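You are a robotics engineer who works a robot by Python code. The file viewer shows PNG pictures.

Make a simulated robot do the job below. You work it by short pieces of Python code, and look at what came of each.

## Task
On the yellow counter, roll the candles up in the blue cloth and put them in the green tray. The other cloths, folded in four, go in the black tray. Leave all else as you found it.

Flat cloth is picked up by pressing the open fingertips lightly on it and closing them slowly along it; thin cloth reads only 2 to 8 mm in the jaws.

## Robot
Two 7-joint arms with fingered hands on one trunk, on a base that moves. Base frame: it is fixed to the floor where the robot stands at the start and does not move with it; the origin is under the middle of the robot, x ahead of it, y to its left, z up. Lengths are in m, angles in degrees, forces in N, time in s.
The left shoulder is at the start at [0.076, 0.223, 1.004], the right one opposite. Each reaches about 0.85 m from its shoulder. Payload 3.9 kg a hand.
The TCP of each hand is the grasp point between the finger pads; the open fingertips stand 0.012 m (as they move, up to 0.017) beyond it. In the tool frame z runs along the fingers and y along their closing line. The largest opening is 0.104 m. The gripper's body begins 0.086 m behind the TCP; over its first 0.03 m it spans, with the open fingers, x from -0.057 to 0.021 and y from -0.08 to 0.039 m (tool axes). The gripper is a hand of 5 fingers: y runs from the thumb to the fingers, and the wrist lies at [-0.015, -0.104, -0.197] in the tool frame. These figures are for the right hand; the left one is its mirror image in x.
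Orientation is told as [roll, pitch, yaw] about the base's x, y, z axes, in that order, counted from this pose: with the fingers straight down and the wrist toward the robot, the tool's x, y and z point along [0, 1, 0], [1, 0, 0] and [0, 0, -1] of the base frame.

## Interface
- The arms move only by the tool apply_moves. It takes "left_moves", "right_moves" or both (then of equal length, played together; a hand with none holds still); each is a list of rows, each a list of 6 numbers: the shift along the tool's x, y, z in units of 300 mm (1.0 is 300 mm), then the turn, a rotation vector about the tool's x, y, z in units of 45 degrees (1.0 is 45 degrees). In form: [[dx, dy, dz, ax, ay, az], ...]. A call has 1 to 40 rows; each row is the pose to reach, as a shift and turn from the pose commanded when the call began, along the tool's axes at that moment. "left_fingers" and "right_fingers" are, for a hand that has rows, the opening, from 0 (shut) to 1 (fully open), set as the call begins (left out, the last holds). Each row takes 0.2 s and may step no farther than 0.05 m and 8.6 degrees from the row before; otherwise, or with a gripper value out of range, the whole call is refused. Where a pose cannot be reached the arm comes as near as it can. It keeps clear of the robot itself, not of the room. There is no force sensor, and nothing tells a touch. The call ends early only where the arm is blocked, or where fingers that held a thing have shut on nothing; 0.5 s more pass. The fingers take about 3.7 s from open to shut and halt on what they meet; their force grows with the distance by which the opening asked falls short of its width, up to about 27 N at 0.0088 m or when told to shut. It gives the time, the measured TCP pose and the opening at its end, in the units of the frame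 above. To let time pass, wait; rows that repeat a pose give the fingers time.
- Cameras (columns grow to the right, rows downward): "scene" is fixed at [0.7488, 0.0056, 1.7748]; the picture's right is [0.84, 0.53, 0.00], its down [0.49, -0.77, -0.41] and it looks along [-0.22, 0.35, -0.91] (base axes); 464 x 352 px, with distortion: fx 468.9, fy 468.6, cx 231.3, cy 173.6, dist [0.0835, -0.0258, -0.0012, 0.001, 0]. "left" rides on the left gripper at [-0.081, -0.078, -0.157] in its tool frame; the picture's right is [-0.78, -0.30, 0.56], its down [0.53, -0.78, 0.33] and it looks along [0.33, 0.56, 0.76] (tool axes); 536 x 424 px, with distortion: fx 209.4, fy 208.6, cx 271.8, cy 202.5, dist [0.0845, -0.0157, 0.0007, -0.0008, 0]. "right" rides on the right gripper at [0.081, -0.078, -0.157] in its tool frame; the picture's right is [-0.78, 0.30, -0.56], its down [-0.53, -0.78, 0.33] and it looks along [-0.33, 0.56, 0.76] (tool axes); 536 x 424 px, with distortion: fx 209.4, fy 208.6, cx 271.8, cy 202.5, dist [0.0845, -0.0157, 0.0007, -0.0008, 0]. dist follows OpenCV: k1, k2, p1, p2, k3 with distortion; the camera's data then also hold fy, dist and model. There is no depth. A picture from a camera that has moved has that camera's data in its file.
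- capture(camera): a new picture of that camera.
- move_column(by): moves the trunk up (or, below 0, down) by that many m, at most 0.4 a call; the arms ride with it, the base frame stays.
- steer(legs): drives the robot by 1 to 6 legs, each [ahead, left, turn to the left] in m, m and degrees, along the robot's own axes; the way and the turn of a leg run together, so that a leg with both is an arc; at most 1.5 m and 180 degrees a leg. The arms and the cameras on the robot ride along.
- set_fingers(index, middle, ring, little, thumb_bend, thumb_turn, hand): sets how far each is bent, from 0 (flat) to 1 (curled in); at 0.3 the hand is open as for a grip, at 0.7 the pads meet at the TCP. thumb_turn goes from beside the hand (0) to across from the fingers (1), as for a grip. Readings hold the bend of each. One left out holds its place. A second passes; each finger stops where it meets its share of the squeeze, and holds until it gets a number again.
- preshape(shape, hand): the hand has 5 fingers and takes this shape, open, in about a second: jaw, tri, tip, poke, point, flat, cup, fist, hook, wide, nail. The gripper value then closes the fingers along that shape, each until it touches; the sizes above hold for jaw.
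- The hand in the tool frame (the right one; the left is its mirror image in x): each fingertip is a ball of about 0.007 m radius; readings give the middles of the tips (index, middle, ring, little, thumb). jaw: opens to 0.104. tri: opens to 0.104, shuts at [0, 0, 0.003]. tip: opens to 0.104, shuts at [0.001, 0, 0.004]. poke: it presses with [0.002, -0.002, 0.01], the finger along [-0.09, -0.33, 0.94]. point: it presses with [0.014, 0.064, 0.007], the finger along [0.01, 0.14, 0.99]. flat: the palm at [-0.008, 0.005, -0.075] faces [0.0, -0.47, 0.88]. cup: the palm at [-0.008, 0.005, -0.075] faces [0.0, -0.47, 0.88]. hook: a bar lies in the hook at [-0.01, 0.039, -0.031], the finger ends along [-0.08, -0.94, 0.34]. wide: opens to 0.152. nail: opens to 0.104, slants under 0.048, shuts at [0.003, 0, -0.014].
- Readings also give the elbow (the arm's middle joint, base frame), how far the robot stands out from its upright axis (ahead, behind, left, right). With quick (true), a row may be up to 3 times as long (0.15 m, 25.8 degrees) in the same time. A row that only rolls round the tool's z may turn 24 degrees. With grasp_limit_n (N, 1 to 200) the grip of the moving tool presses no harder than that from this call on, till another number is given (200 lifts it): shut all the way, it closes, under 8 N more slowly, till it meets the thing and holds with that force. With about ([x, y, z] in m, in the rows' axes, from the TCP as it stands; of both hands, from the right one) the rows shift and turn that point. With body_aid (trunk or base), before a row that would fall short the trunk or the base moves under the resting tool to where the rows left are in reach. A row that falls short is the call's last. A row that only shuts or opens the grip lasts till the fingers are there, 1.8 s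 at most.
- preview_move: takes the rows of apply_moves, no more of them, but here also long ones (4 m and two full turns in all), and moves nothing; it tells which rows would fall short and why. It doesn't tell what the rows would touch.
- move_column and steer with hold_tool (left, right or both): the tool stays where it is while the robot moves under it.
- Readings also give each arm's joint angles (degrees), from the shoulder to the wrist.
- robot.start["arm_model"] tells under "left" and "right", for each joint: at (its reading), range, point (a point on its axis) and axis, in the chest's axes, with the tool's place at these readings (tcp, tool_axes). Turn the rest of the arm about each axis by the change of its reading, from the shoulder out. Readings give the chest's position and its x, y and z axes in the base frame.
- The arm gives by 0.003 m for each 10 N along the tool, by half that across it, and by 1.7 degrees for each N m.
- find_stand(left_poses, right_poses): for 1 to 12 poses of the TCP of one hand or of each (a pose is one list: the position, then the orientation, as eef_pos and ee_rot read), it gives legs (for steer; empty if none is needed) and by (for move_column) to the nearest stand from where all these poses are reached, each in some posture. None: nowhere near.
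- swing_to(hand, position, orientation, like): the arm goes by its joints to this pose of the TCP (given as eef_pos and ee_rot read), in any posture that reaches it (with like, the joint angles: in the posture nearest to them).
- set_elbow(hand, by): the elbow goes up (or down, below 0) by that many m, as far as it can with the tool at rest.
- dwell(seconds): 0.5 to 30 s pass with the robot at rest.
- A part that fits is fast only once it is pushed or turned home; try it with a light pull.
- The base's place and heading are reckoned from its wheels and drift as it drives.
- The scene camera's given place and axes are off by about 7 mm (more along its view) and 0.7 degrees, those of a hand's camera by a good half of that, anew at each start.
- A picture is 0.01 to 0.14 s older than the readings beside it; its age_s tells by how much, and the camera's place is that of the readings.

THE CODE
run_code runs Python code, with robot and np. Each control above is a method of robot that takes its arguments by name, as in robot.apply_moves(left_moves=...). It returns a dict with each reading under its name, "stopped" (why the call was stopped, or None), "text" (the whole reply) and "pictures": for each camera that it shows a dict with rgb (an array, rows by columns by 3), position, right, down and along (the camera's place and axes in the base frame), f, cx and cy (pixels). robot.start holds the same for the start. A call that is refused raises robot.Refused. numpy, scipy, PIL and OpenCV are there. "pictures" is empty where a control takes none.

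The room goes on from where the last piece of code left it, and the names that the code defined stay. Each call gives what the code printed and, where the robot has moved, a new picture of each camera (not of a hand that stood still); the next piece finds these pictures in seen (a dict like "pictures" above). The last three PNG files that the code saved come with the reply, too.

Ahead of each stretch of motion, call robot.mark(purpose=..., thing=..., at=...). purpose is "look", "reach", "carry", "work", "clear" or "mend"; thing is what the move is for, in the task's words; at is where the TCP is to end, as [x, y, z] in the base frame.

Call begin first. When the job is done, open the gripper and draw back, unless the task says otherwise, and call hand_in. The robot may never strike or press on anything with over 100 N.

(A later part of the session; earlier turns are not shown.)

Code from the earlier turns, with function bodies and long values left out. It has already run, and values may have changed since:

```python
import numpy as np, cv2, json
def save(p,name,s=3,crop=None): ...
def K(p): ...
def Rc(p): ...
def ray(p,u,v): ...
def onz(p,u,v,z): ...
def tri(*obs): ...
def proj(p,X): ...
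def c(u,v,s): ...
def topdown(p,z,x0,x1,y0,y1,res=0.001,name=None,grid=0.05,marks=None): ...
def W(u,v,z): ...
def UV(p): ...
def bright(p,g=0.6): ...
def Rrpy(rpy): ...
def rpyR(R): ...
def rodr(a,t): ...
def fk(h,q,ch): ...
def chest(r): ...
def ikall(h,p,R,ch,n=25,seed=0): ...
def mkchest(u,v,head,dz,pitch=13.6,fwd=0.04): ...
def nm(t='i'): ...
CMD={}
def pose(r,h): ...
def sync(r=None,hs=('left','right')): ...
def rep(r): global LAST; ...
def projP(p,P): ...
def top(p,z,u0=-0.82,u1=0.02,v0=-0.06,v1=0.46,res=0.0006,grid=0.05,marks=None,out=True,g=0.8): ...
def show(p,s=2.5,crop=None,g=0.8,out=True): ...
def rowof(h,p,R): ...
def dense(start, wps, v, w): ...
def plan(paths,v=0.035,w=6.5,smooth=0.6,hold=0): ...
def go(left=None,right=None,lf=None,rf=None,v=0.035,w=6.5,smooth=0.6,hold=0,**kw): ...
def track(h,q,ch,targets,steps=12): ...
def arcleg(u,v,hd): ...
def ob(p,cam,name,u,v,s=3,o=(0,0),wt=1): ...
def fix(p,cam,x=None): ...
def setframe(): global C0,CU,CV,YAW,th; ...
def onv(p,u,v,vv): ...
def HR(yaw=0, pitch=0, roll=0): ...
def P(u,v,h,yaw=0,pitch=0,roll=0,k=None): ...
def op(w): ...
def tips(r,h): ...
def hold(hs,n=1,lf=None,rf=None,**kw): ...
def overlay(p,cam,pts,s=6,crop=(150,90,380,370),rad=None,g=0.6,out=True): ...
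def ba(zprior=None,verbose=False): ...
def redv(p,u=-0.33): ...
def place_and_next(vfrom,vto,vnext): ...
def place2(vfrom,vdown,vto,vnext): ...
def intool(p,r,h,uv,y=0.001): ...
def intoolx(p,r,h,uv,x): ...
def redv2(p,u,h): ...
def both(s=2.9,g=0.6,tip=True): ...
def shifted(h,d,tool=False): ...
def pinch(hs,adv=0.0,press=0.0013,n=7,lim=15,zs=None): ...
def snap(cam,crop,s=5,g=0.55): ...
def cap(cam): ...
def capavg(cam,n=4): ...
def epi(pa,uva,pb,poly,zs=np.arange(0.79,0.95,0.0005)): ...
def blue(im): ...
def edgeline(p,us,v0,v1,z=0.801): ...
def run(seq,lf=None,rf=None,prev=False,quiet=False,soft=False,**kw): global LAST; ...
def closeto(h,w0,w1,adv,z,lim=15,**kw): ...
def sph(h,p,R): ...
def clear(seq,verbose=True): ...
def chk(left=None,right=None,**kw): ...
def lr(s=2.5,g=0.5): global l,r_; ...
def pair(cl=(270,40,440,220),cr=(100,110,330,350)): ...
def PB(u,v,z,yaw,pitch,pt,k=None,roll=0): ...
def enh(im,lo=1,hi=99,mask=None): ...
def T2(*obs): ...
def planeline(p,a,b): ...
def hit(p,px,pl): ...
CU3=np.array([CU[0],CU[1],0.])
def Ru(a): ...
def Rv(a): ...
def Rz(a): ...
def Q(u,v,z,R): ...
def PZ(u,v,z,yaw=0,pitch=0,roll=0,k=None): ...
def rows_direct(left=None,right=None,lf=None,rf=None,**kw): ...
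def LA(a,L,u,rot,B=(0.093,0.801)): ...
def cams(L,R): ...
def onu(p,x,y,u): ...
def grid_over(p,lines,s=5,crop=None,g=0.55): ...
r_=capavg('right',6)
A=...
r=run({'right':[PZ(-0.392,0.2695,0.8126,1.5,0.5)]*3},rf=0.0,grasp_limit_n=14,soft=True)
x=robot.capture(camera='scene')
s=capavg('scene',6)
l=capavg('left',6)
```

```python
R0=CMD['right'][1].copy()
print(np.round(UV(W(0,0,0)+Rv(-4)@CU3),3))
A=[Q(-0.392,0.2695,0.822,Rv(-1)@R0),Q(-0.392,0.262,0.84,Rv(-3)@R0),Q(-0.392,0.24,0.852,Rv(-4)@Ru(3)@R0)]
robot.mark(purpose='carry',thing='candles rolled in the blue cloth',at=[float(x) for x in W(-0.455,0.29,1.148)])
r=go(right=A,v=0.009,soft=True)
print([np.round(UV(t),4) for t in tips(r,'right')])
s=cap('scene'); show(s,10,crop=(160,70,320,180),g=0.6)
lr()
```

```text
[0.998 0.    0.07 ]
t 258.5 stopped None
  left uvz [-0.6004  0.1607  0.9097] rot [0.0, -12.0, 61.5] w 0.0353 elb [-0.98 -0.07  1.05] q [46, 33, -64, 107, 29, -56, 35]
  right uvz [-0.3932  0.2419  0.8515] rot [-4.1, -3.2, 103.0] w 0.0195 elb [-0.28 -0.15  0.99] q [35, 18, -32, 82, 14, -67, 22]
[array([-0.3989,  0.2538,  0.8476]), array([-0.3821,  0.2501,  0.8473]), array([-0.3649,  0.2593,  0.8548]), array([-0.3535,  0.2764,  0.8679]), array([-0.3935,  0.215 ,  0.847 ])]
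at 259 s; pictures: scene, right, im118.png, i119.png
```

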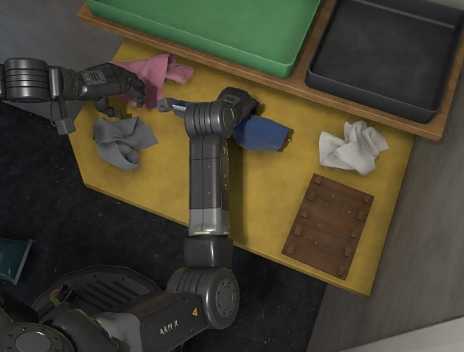

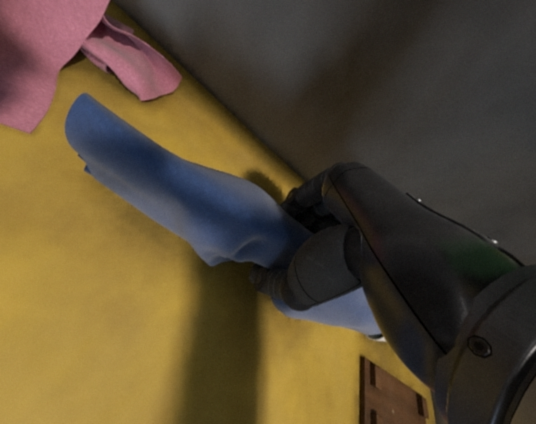

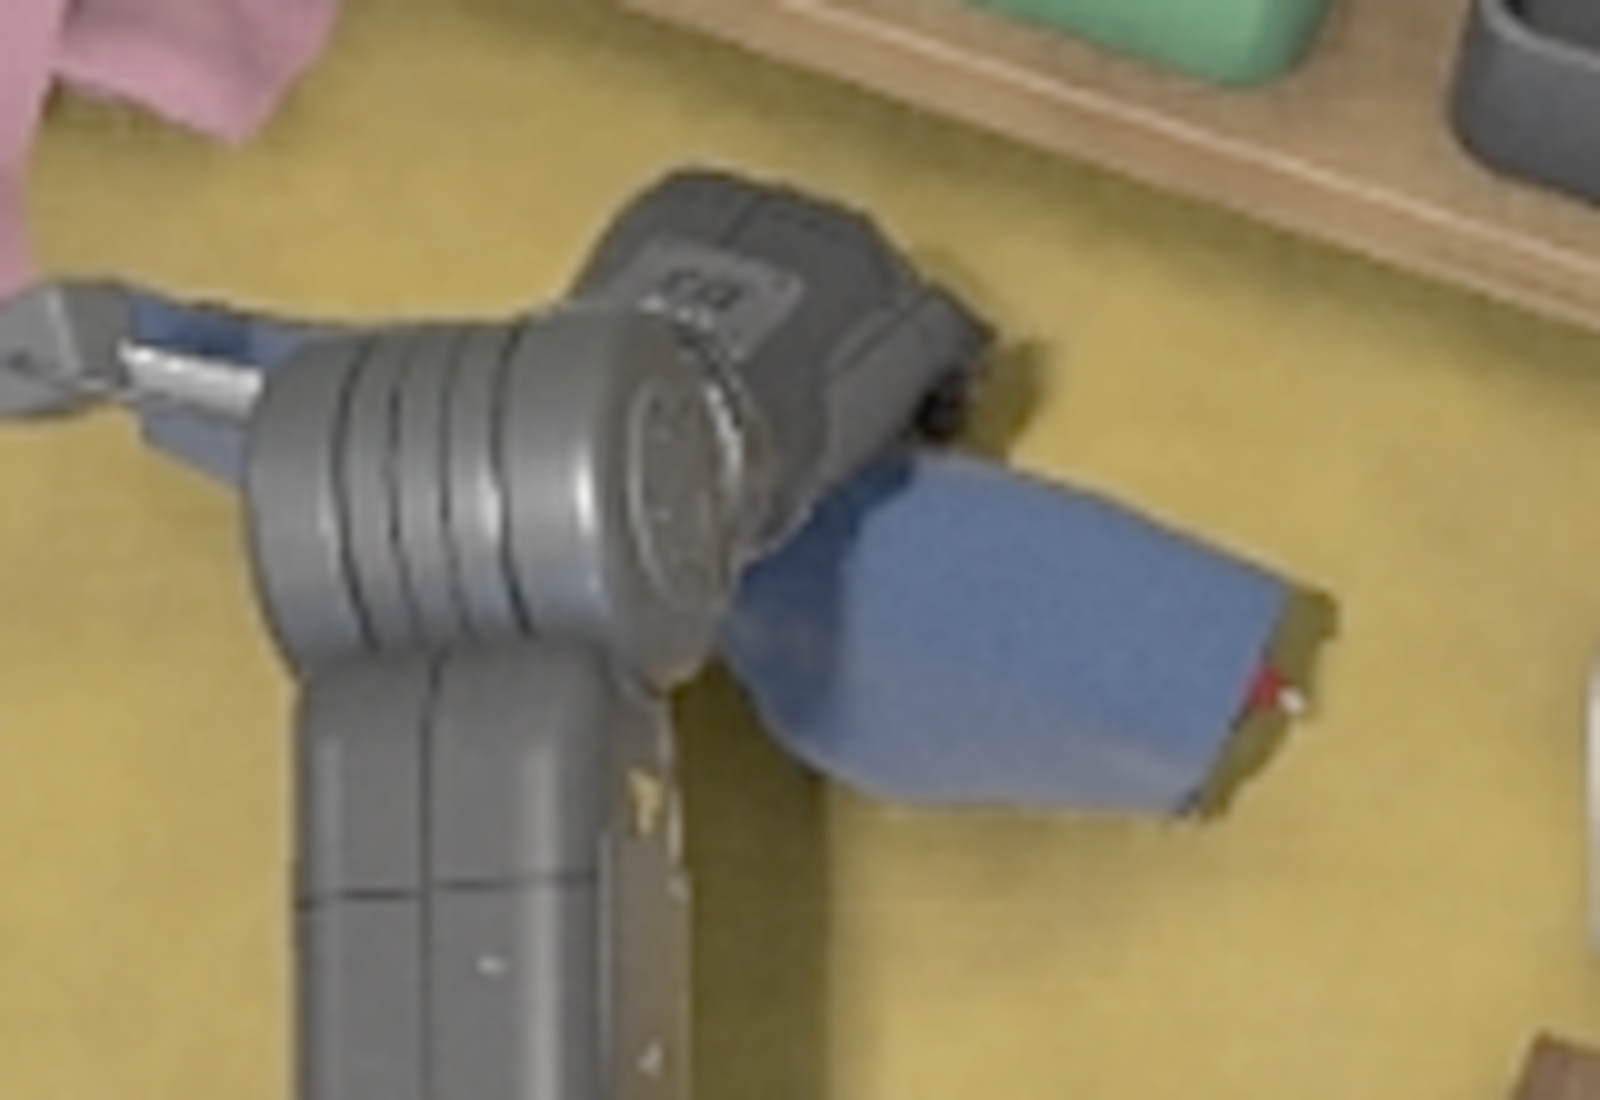

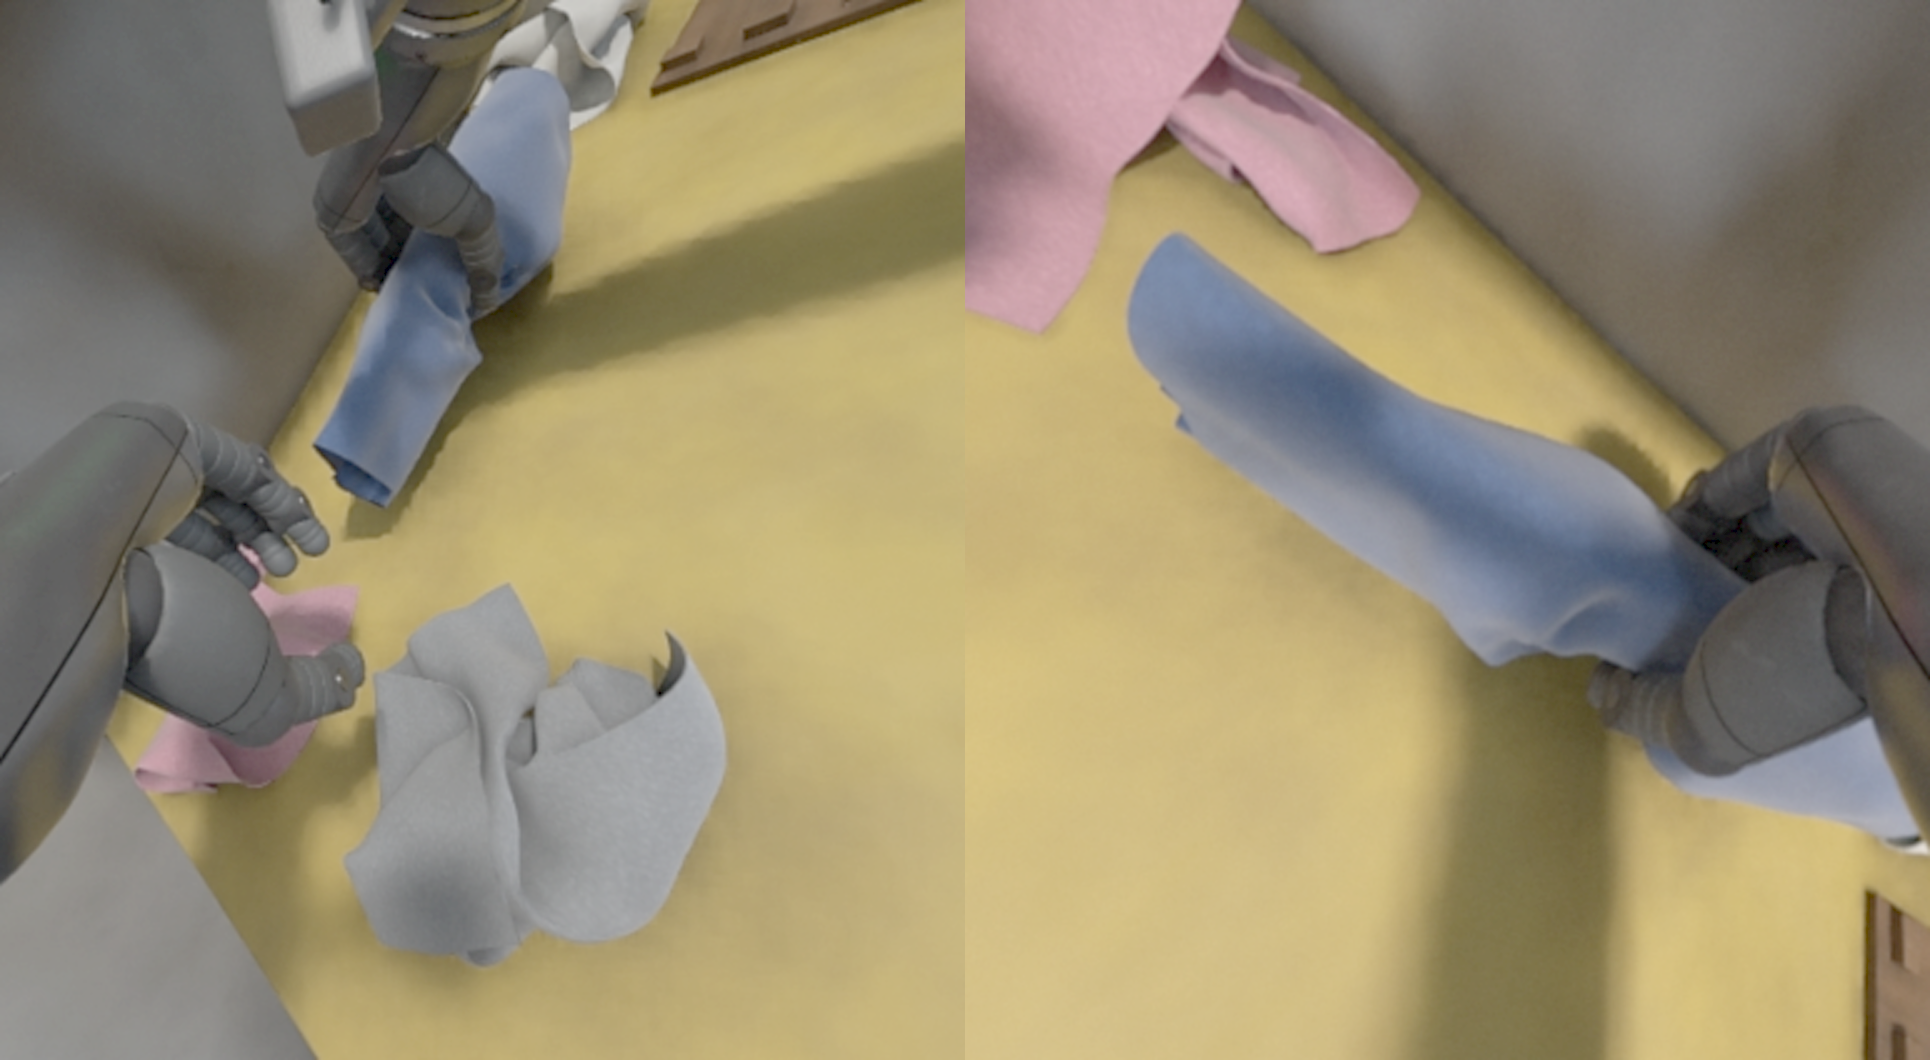

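```python
print([ (j['range']) for j in robot.start['arm_model']['right']['joints']] if 'joints' in robot.start['arm_model']['right'] else robot.start['arm_model']['right'])
def RR(yaw,pitch,tilt=0): return Rv(-tilt)@P(0,0,0,yaw,pitch)[1]
for pm,pe in [(45,10),(50,20),(55,30)]:
    A=[Q(-0.39,0.16,0.875,RR(1,8,4)),Q(-0.385,0.115,0.94,RR(1,18,4)),Q(-0.385,0.105,1.08,RR(1,pm-8,4)),Q(-0.395,0.11,1.20,RR(1,pm,4)),Q(-0.425,0.18,1.262,RR(0,pm,3)),Q(-0.452,0.31,1.255,RR(0,pe+10,2)),Q(-0.455,0.325,1.21,RR(0,pe+4,1)),Q(-0.455,0.295,1.15,RR(0,pe,0))]
    print(pm,pe); chk(right=A)
```

```text
{'at': [113.31, 14.66, -74.95, 89.7, -116.24, 96.64, -109.91], 'range': [[-66.0, 170.0], [-23.0, 147.0], [-147.0, 147.0], [2.0, 144.0], [-164.0, 164.0], [-115.0, 115.0], [-172.0, 172.0]], 'point': [[0.0367, -0.1546, -0.0001], [0.0367, -0.2241, -0.0001], [0.1239, -0.249, 0.0377], [0.3298, -0.2884, 0.1328], [0.3596, -0.2033, 0.1733], [0.3853, -0.0116, 0.2429], [0.4278, -0.0114, 0.2079]], 'axis': [[0.0002, -1.0, -0.001], [0.3986, 0.001, -0.9171], [0.8873, -0.2533, 0.3854], [-0.4452, -0.2522, 0.8592], [0.1251, 0.9326, 0.3385], [-0.5985, 0.343, -0.7239], [0.7715, 0.0036, -0.6362]], 'slides': [False, False, False, False, False, False, False], 'tcp': [0.5329, 0.0043, 0.0755], 'tool_axes': [[-0.001, 1.0, 0.0044], [0.9724, 0.0, 0.2333], [0.2333, 0.0045, -0.9724]]}
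45 10
clear {('right', 'shelf'): (0.034, 23, 9), ('right', 'trayfront'): (0.028, 23, 9)}
25 rows every row is in reach
right 
50 20
clear {('right', 'shelf'): (0.027, 23, 9), ('right', 'trayfront'): (0.021, 23, 9)}
25 rows right hand would fall short: row 12 (row 12: joint 4 at its end (1 is at the shoulder); short by 0.011 m and 1.0 degrees; another posture of the arm reaches the last pose; with body_aid the robot looks for a place from which the rows are in reach)
right 
55 30
clear {('right', 'shelf'): (0.018, 23, 9), ('right', 'trayfront'): (0.017, 23, 9)}
25 rows right hand would fall short: row 12, 13 (row 12: joint 4 at its end (1 is at the shoulder); short by 0.012 m and 1.0 degrees; another posture of the arm reaches the last pose; with body_aid the robot looks for a place from which the rows are in reach)
right
at 259 s; pictures: scene
```

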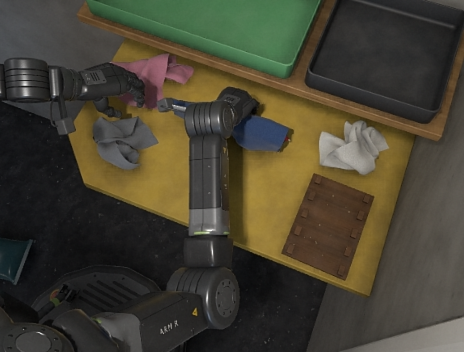

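```python
pm=34;pe=8
A=[Q(-0.39,0.16,0.875,RR(1,7,4)),Q(-0.388,0.12,0.94,RR(1,14,4)),Q(-0.39,0.108,1.08,RR(1,pm-8,4)),Q(-0.40,0.11,1.20,RR(1,pm,4)),Q(-0.425,0.18,1.262,RR(0,pm,3)),Q(-0.452,0.31,1.255,RR(0,pe+10,2)),Q(-0.455,0.325,1.21,RR(0,pe+4,1)),Q(-0.455,0.295,1.15,RR(0,pe,0))]
chk(right=A)
r=go(right=A[:3],v=0.026,w=3.5,soft=True)
print([np.round(UV(t),4) for t in tips(r,'right')])
lr()
```

```text
clear {('right', 'trayfront'): (0.029, 22, 9)}
24 rows every row is in reach
right 
t 261.8 stopped None
  left uvz [-0.6001  0.1605  0.9098] rot [0.0, -12.0, 61.5] w 0.0353 elb [-0.98 -0.07  1.05] q [46, 33, -64, 106, 29, -56, 35]
  right uvz [-0.3909  0.1096  1.0799] rot [-4.5, -25.5, 104.2] w 0.0195 elb [-0.22 -0.2   1.  ] q [28, 31, -22, 137, 13, -91, 30]
[array([-0.3969,  0.122 ,  1.0808]), array([-0.3801,  0.119 ,  1.0791]), array([-0.3629,  0.125 ,  1.0894]), array([-0.3517,  0.1361,  1.108 ]), array([-0.3909,  0.0864,  1.0655])]
at 262 s; pictures: scene, right, i120.png
```

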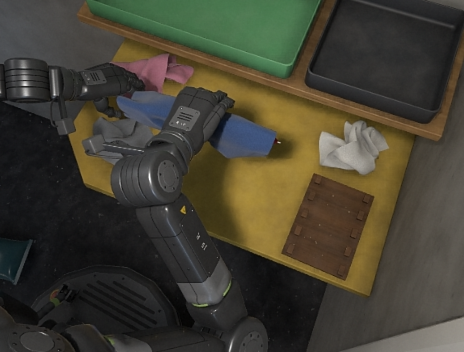

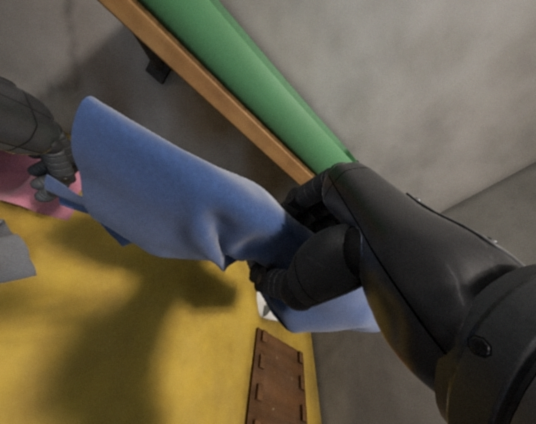

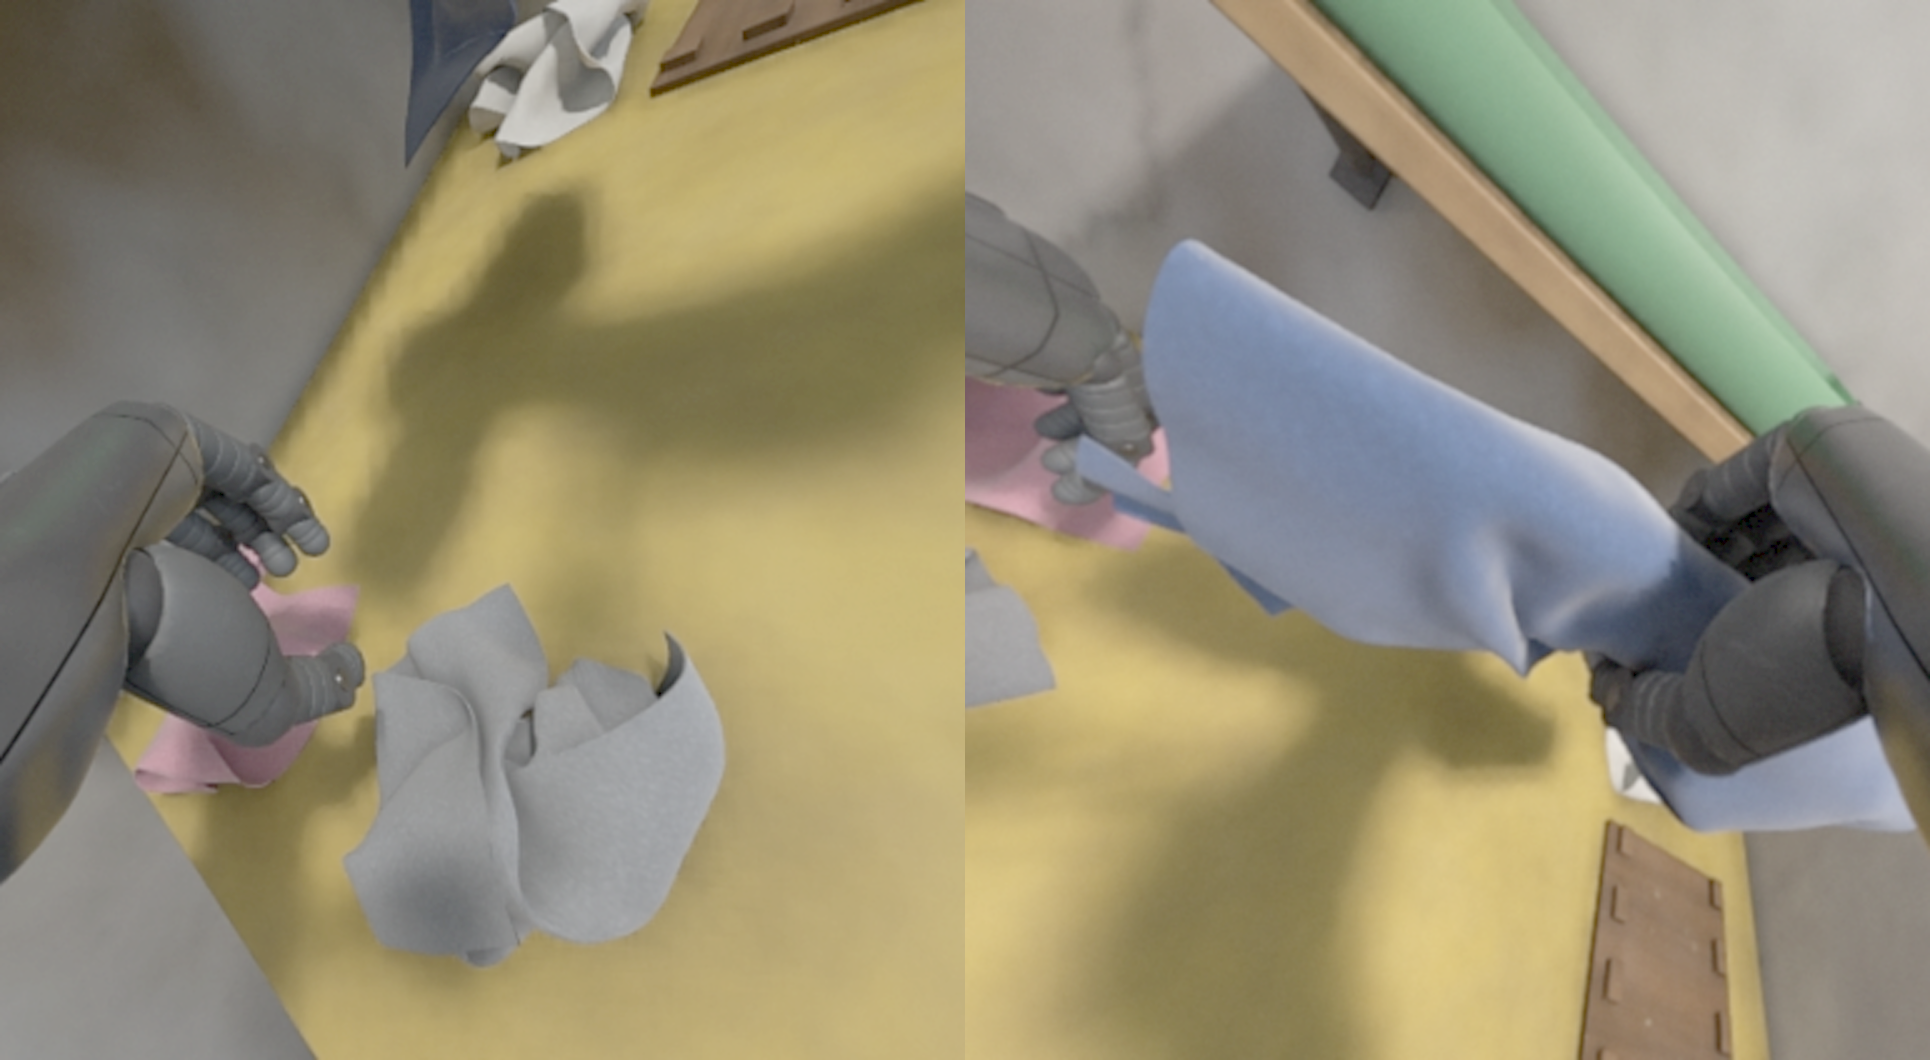

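```python
print(T2((l,313.2,66),(r_,124,246)))
show(l,6,crop=(260,0,420,110),g=0.5)
s=cap('scene'); show(s,9,crop=(100,70,300,180),g=0.6)
```

```text
(array([-0.4901,  0.1208,  0.9821]), [0.01, 0.01])
at 262 s; pictures: im121.png, im122.png
```

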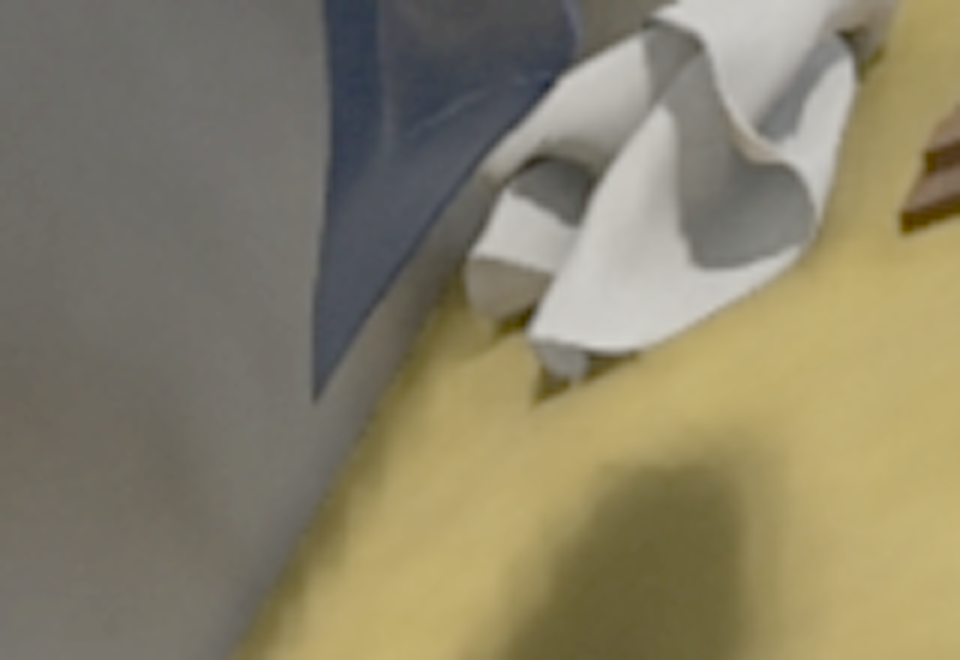

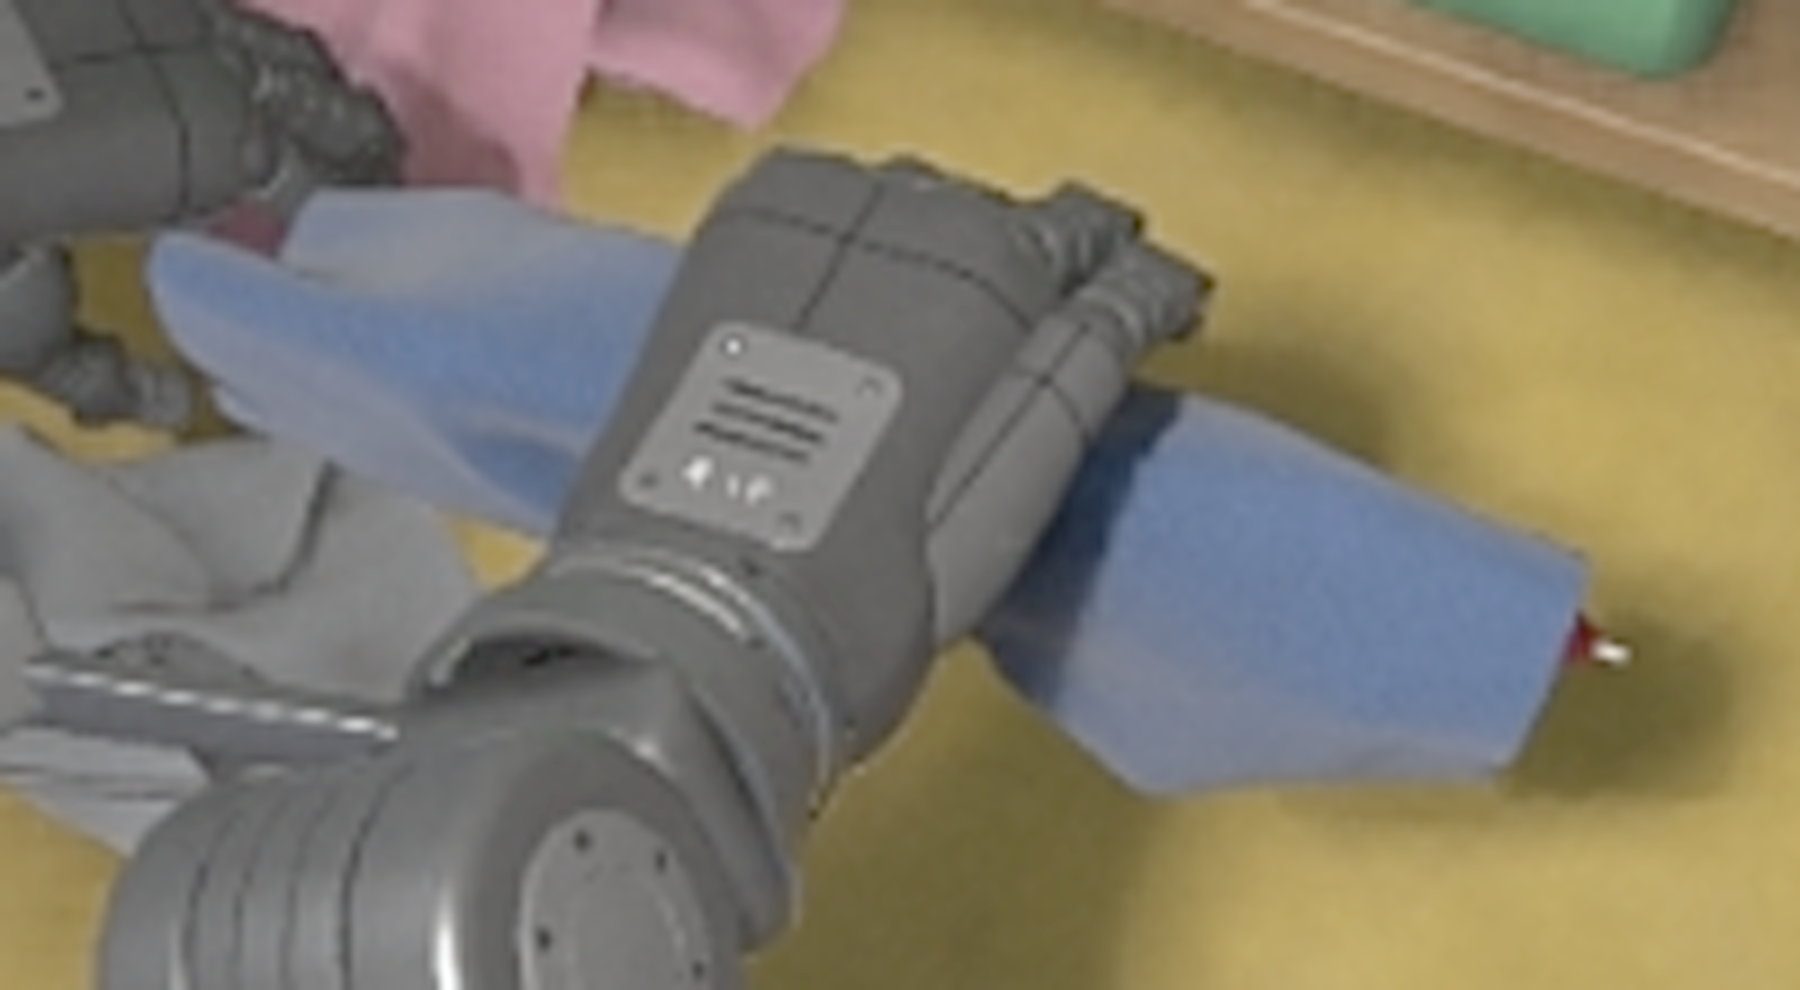

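```python
A=[Q(-0.402,0.11,1.20,RR(1,34,4)),Q(-0.42,0.145,1.275,RR(0,36,3)),Q(-0.44,0.22,1.29,RR(0,30,3))]
B=[Q(-0.455,0.31,1.28,RR(0,20,2)),Q(-0.457,0.338,1.245,RR(0,14,2))]
chk(right=A+B)
r=go(right=A,v=0.026,w=3.5,soft=True)
e_=UV(r['right_elbow'] if 'right_elbow' in r else r['elbow']) if False else None
print([k for k in r.keys()])
```

```text
clear {}
15 rows every row is in reach
right 
t 265.8 stopped None
  left uvz [-0.6007  0.1606  0.9097] rot [0.0, -12.0, 61.5] w 0.0353 elb [-0.98 -0.07  1.05] q [46, 33, -64, 107, 29, -56, 35]
  right uvz [-0.441   0.221   1.2899] rot [-3.6, -30.0, 103.4] w 0.0195 elb [-0.29 -0.04  1.15] q [70, 14, -26, 108, 17, -102, 25]
['stopped', 'text', 'time', 'left_eef_pos', 'left_ee_rot', 'left_gripper_width', 'left_shape', 'left_bend', 'left_fingertips', 'left_joint angles', 'left_elbow', 'right_eef_pos', 'right_ee_rot', 'right_gripper_width', 'right_shape', 'right_bend', 'right_fingertips', 'right_joint angles', 'right_elbow', "right joints allow a turn about the tool's z of", 'trunk travel left (down, up)', 'robot x, y, heading', 'stands out', 'chest position', 'chest axes', 'pictures']
at 266 s; pictures: scene, right
```

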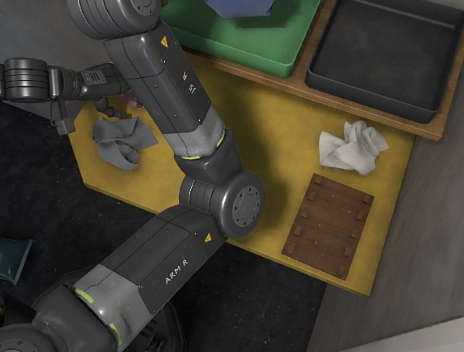

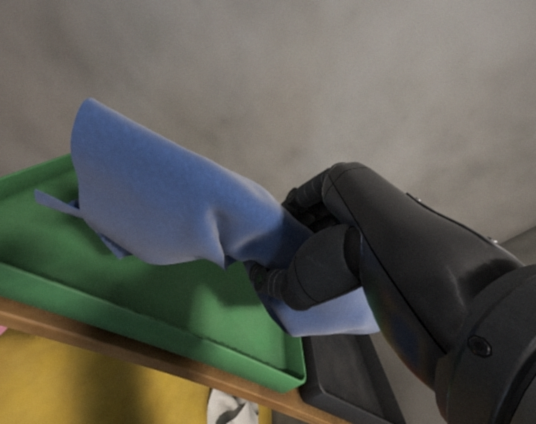

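```python
r_=cap('right')
def rect(u0,u1,v0,v1,z): 
    pts=[]
    for a,b in [((u0,v0),(u1,v0)),((u1,v0),(u1,v1)),((u1,v1),(u0,v1)),((u0,v1),(u0,v0))]:
        pts+= [(a[0]+(b[0]-a[0])*t_,a[1]+(b[1]-a[1])*t_,z) for t_ in np.linspace(0,1,12)]
    return pts
_=grid_over(r_,[(rect(-0.645,-0.279,0.197,0.399,1.167),(255,0,0),''),(rect(-0.25,-0.048,0.197,0.399,1.167),(255,255,0),'')],3)
r=go(right=B,v=0.022,w=3.5,soft=True)
r_=cap('right')
_=grid_over(r_,[(rect(-0.645,-0.279,0.197,0.399,1.167),(255,0,0),'')],3)
```

```text
t 271.5 stopped None
  left uvz [-0.6007  0.1605  0.9098] rot [0.0, -12.0, 61.5] w 0.0353 elb [-0.98 -0.07  1.05] q [46, 33, -64, 107, 29, -56, 35]
  right uvz [-0.4584  0.3384  1.2443] rot [-2.1, -13.9, 101.9] w 0.0192 elb [-0.33 -0.01  1.22] q [83, 7, -36, 65, 26, -87, 23]
at 272 s; pictures: scene, right, i123.png, i124.png
```

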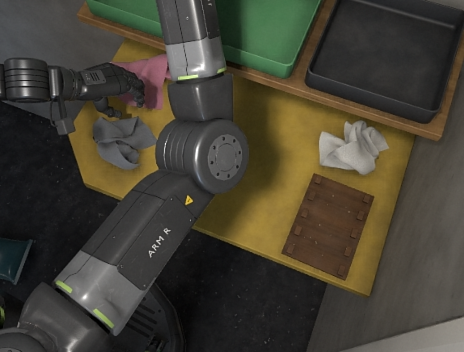

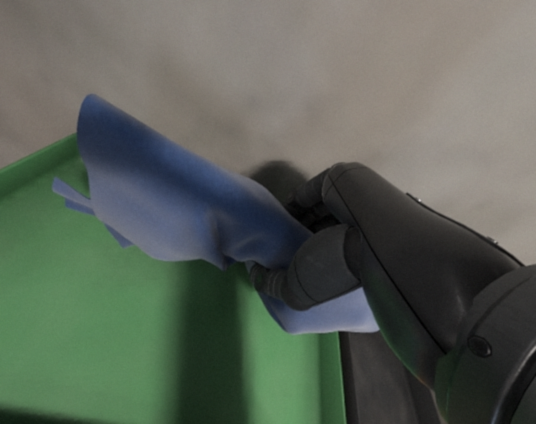

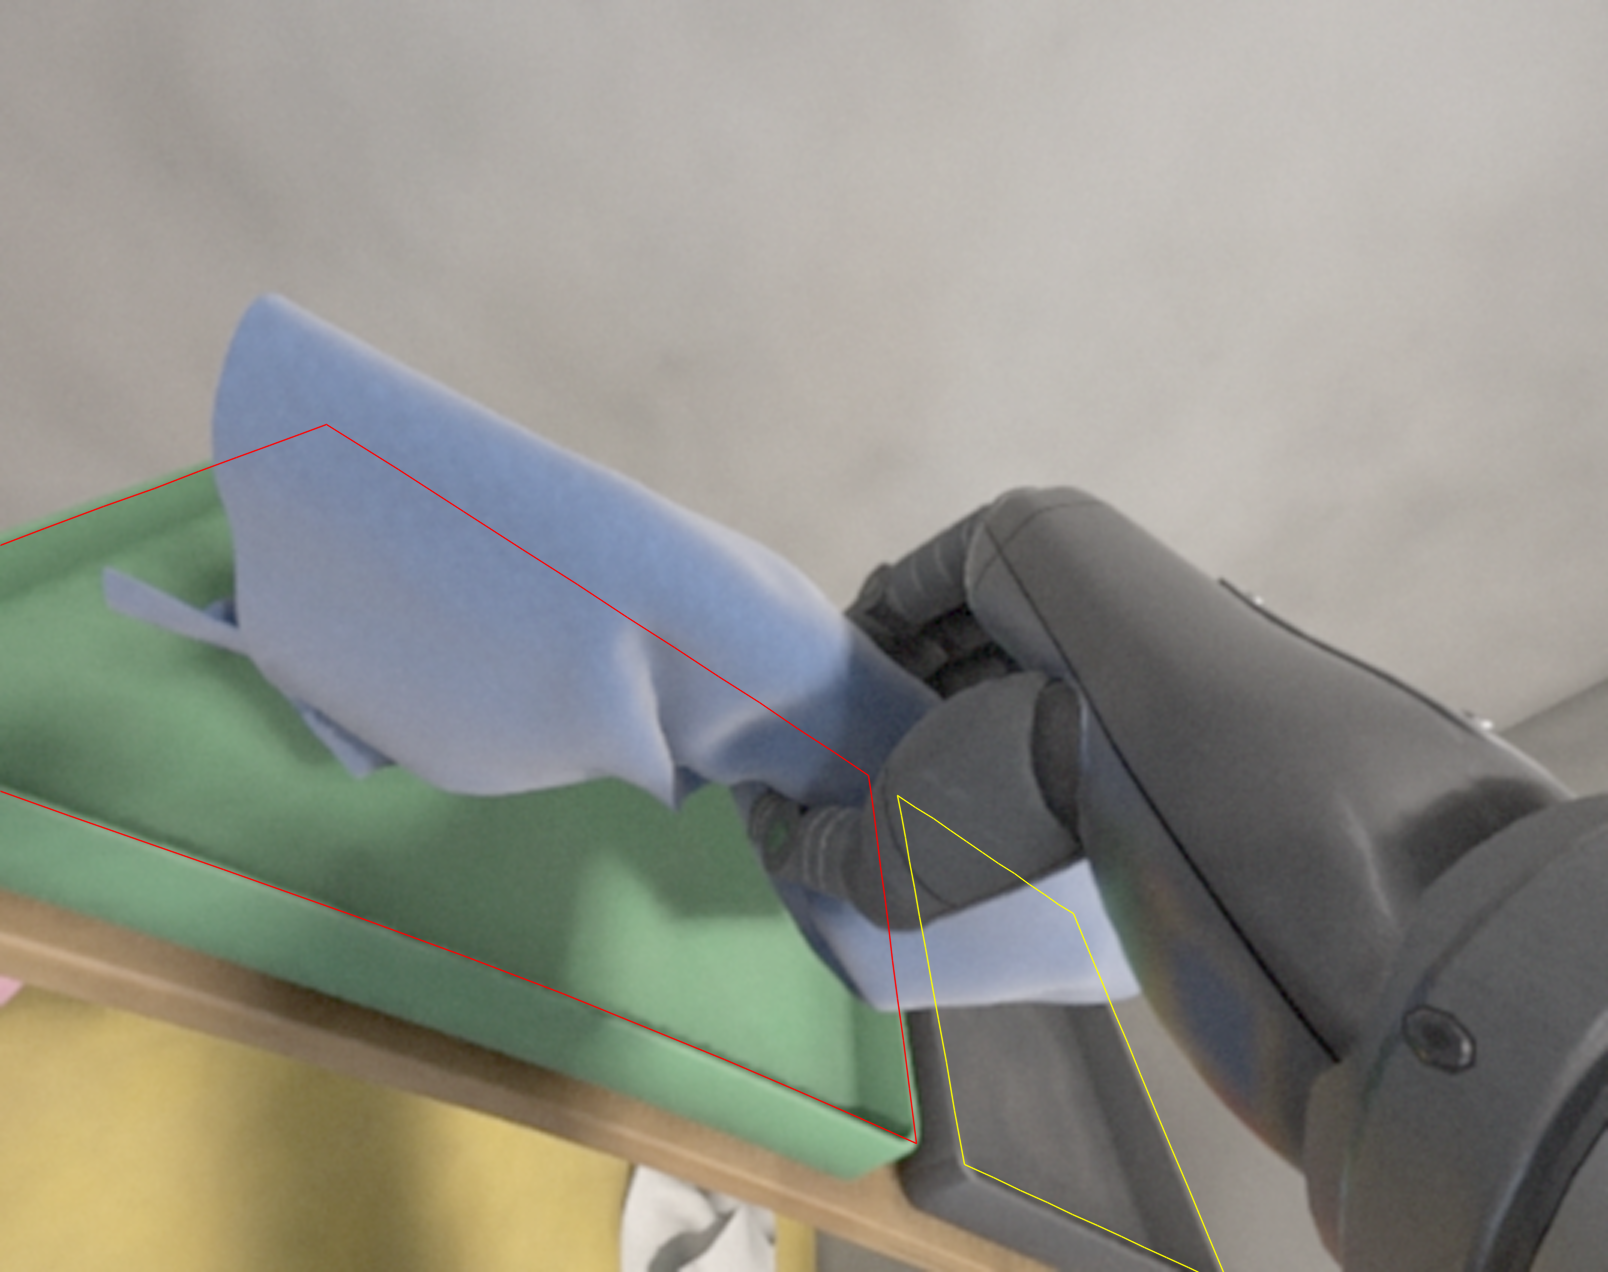

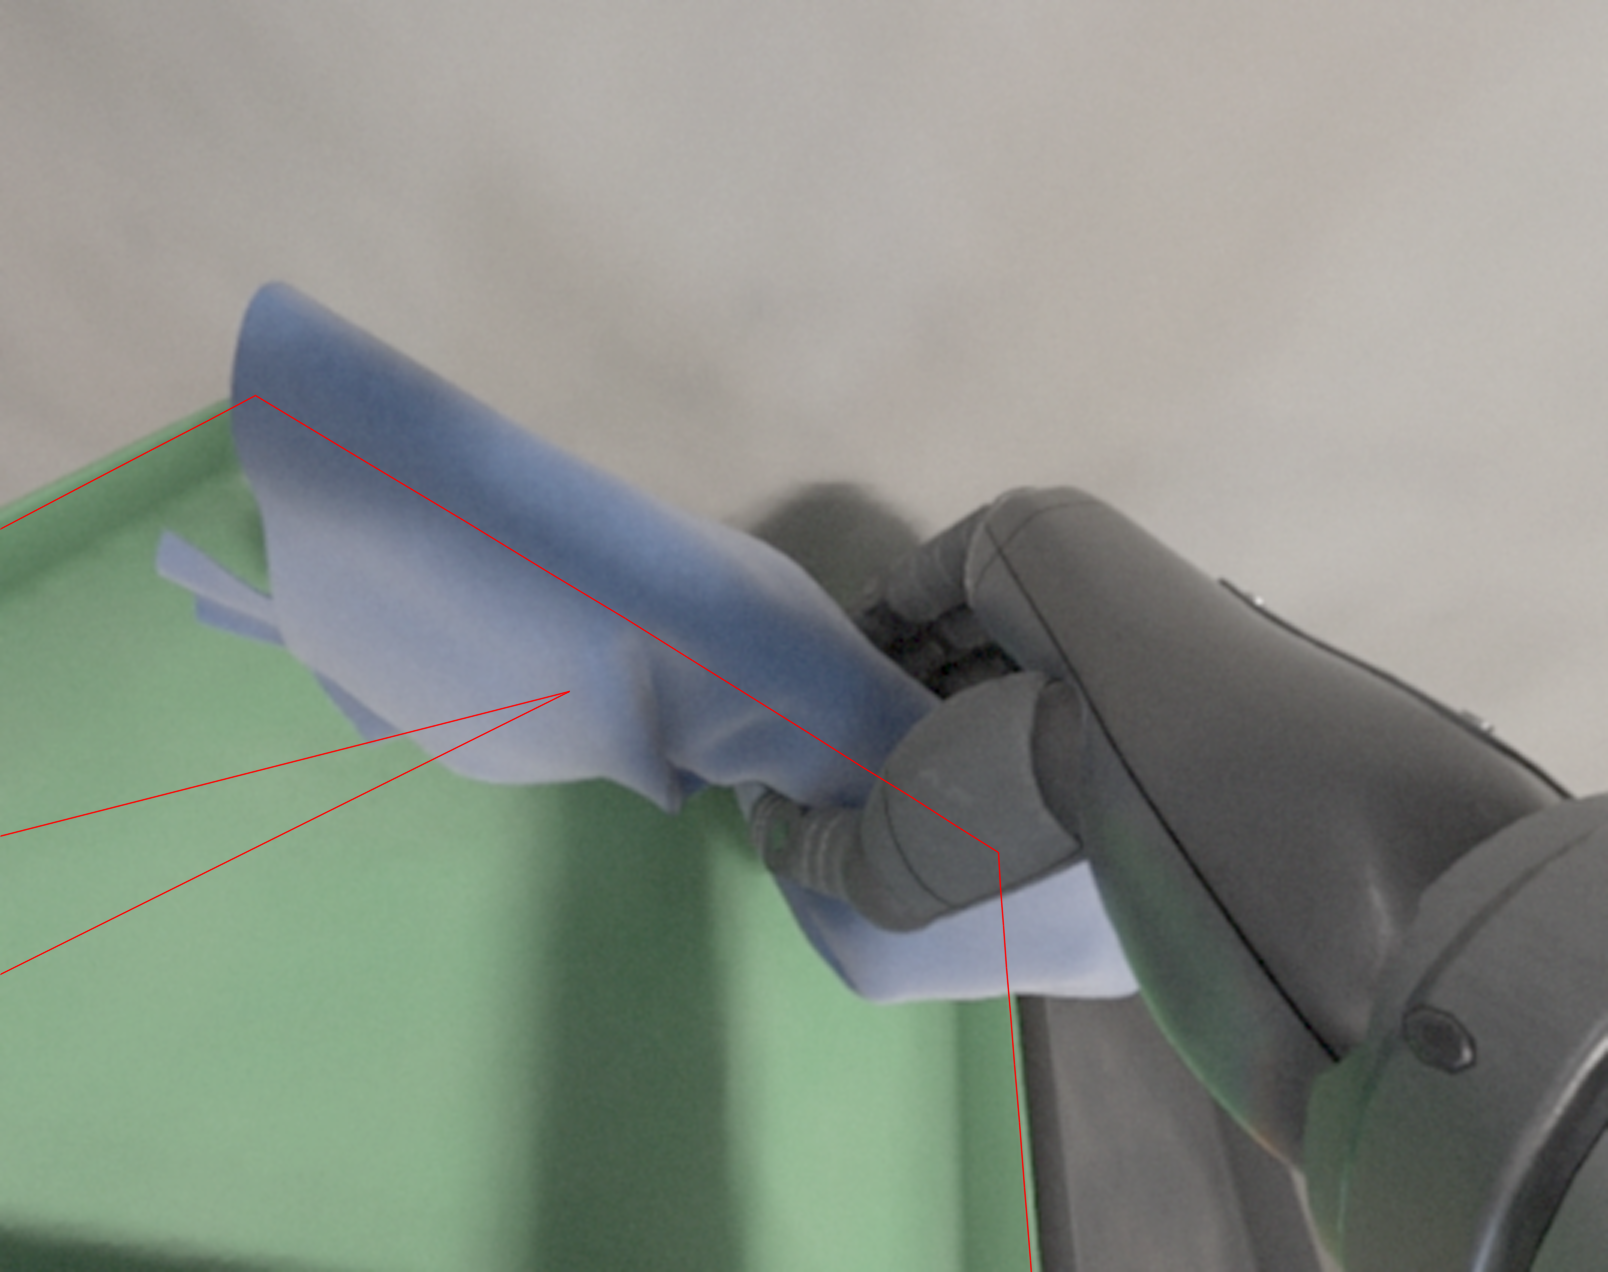

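```python
A=[Q(-0.456,0.336,1.224,RR(0,11,1.5)),Q(-0.455,0.322,1.195,RR(0,8,1)),Q(-0.454,0.302,1.166,RR(0,5,0.5)),Q(-0.454,0.289,1.1505,RR(0,3,0))]
chk(right=A)
r=go(right=A,v=0.012,w=3.5,soft=True)
print([np.round(UV(t),4) for t in tips(r,'right')])
r_=cap('right'); show(r_,3,g=0.6)
s=cap('scene'); show(s,6,crop=(70,0,330,90),g=0.7)
```

```text
clear {('right', 'trayfront'): (0.028, 4, 9)}
6 rows every row is in reach
right 
t 274.2 stopped None
  left uvz [-0.6009  0.1606  0.9098] rot [0.0, -12.0, 61.5] w 0.0353 elb [-0.98 -0.07  1.05] q [46, 33, -64, 107, 29, -56, 35]
  right uvz [-0.4551  0.2896  1.1508] rot [-0.2, -2.8, 101.7] w 0.0192 elb [-0.3  -0.03  1.17] q [74, 13, -40, 76, 33, -94, 29]
[array([-0.4609,  0.3015,  1.1472]), array([-0.4442,  0.2976,  1.1458]), array([-0.4264,  0.3064,  1.152 ]), array([-0.4138,  0.3234,  1.1642]), array([-0.4573,  0.264 ,  1.1462])]
at 277 s; pictures: scene, right, im125.png, im126.png
```

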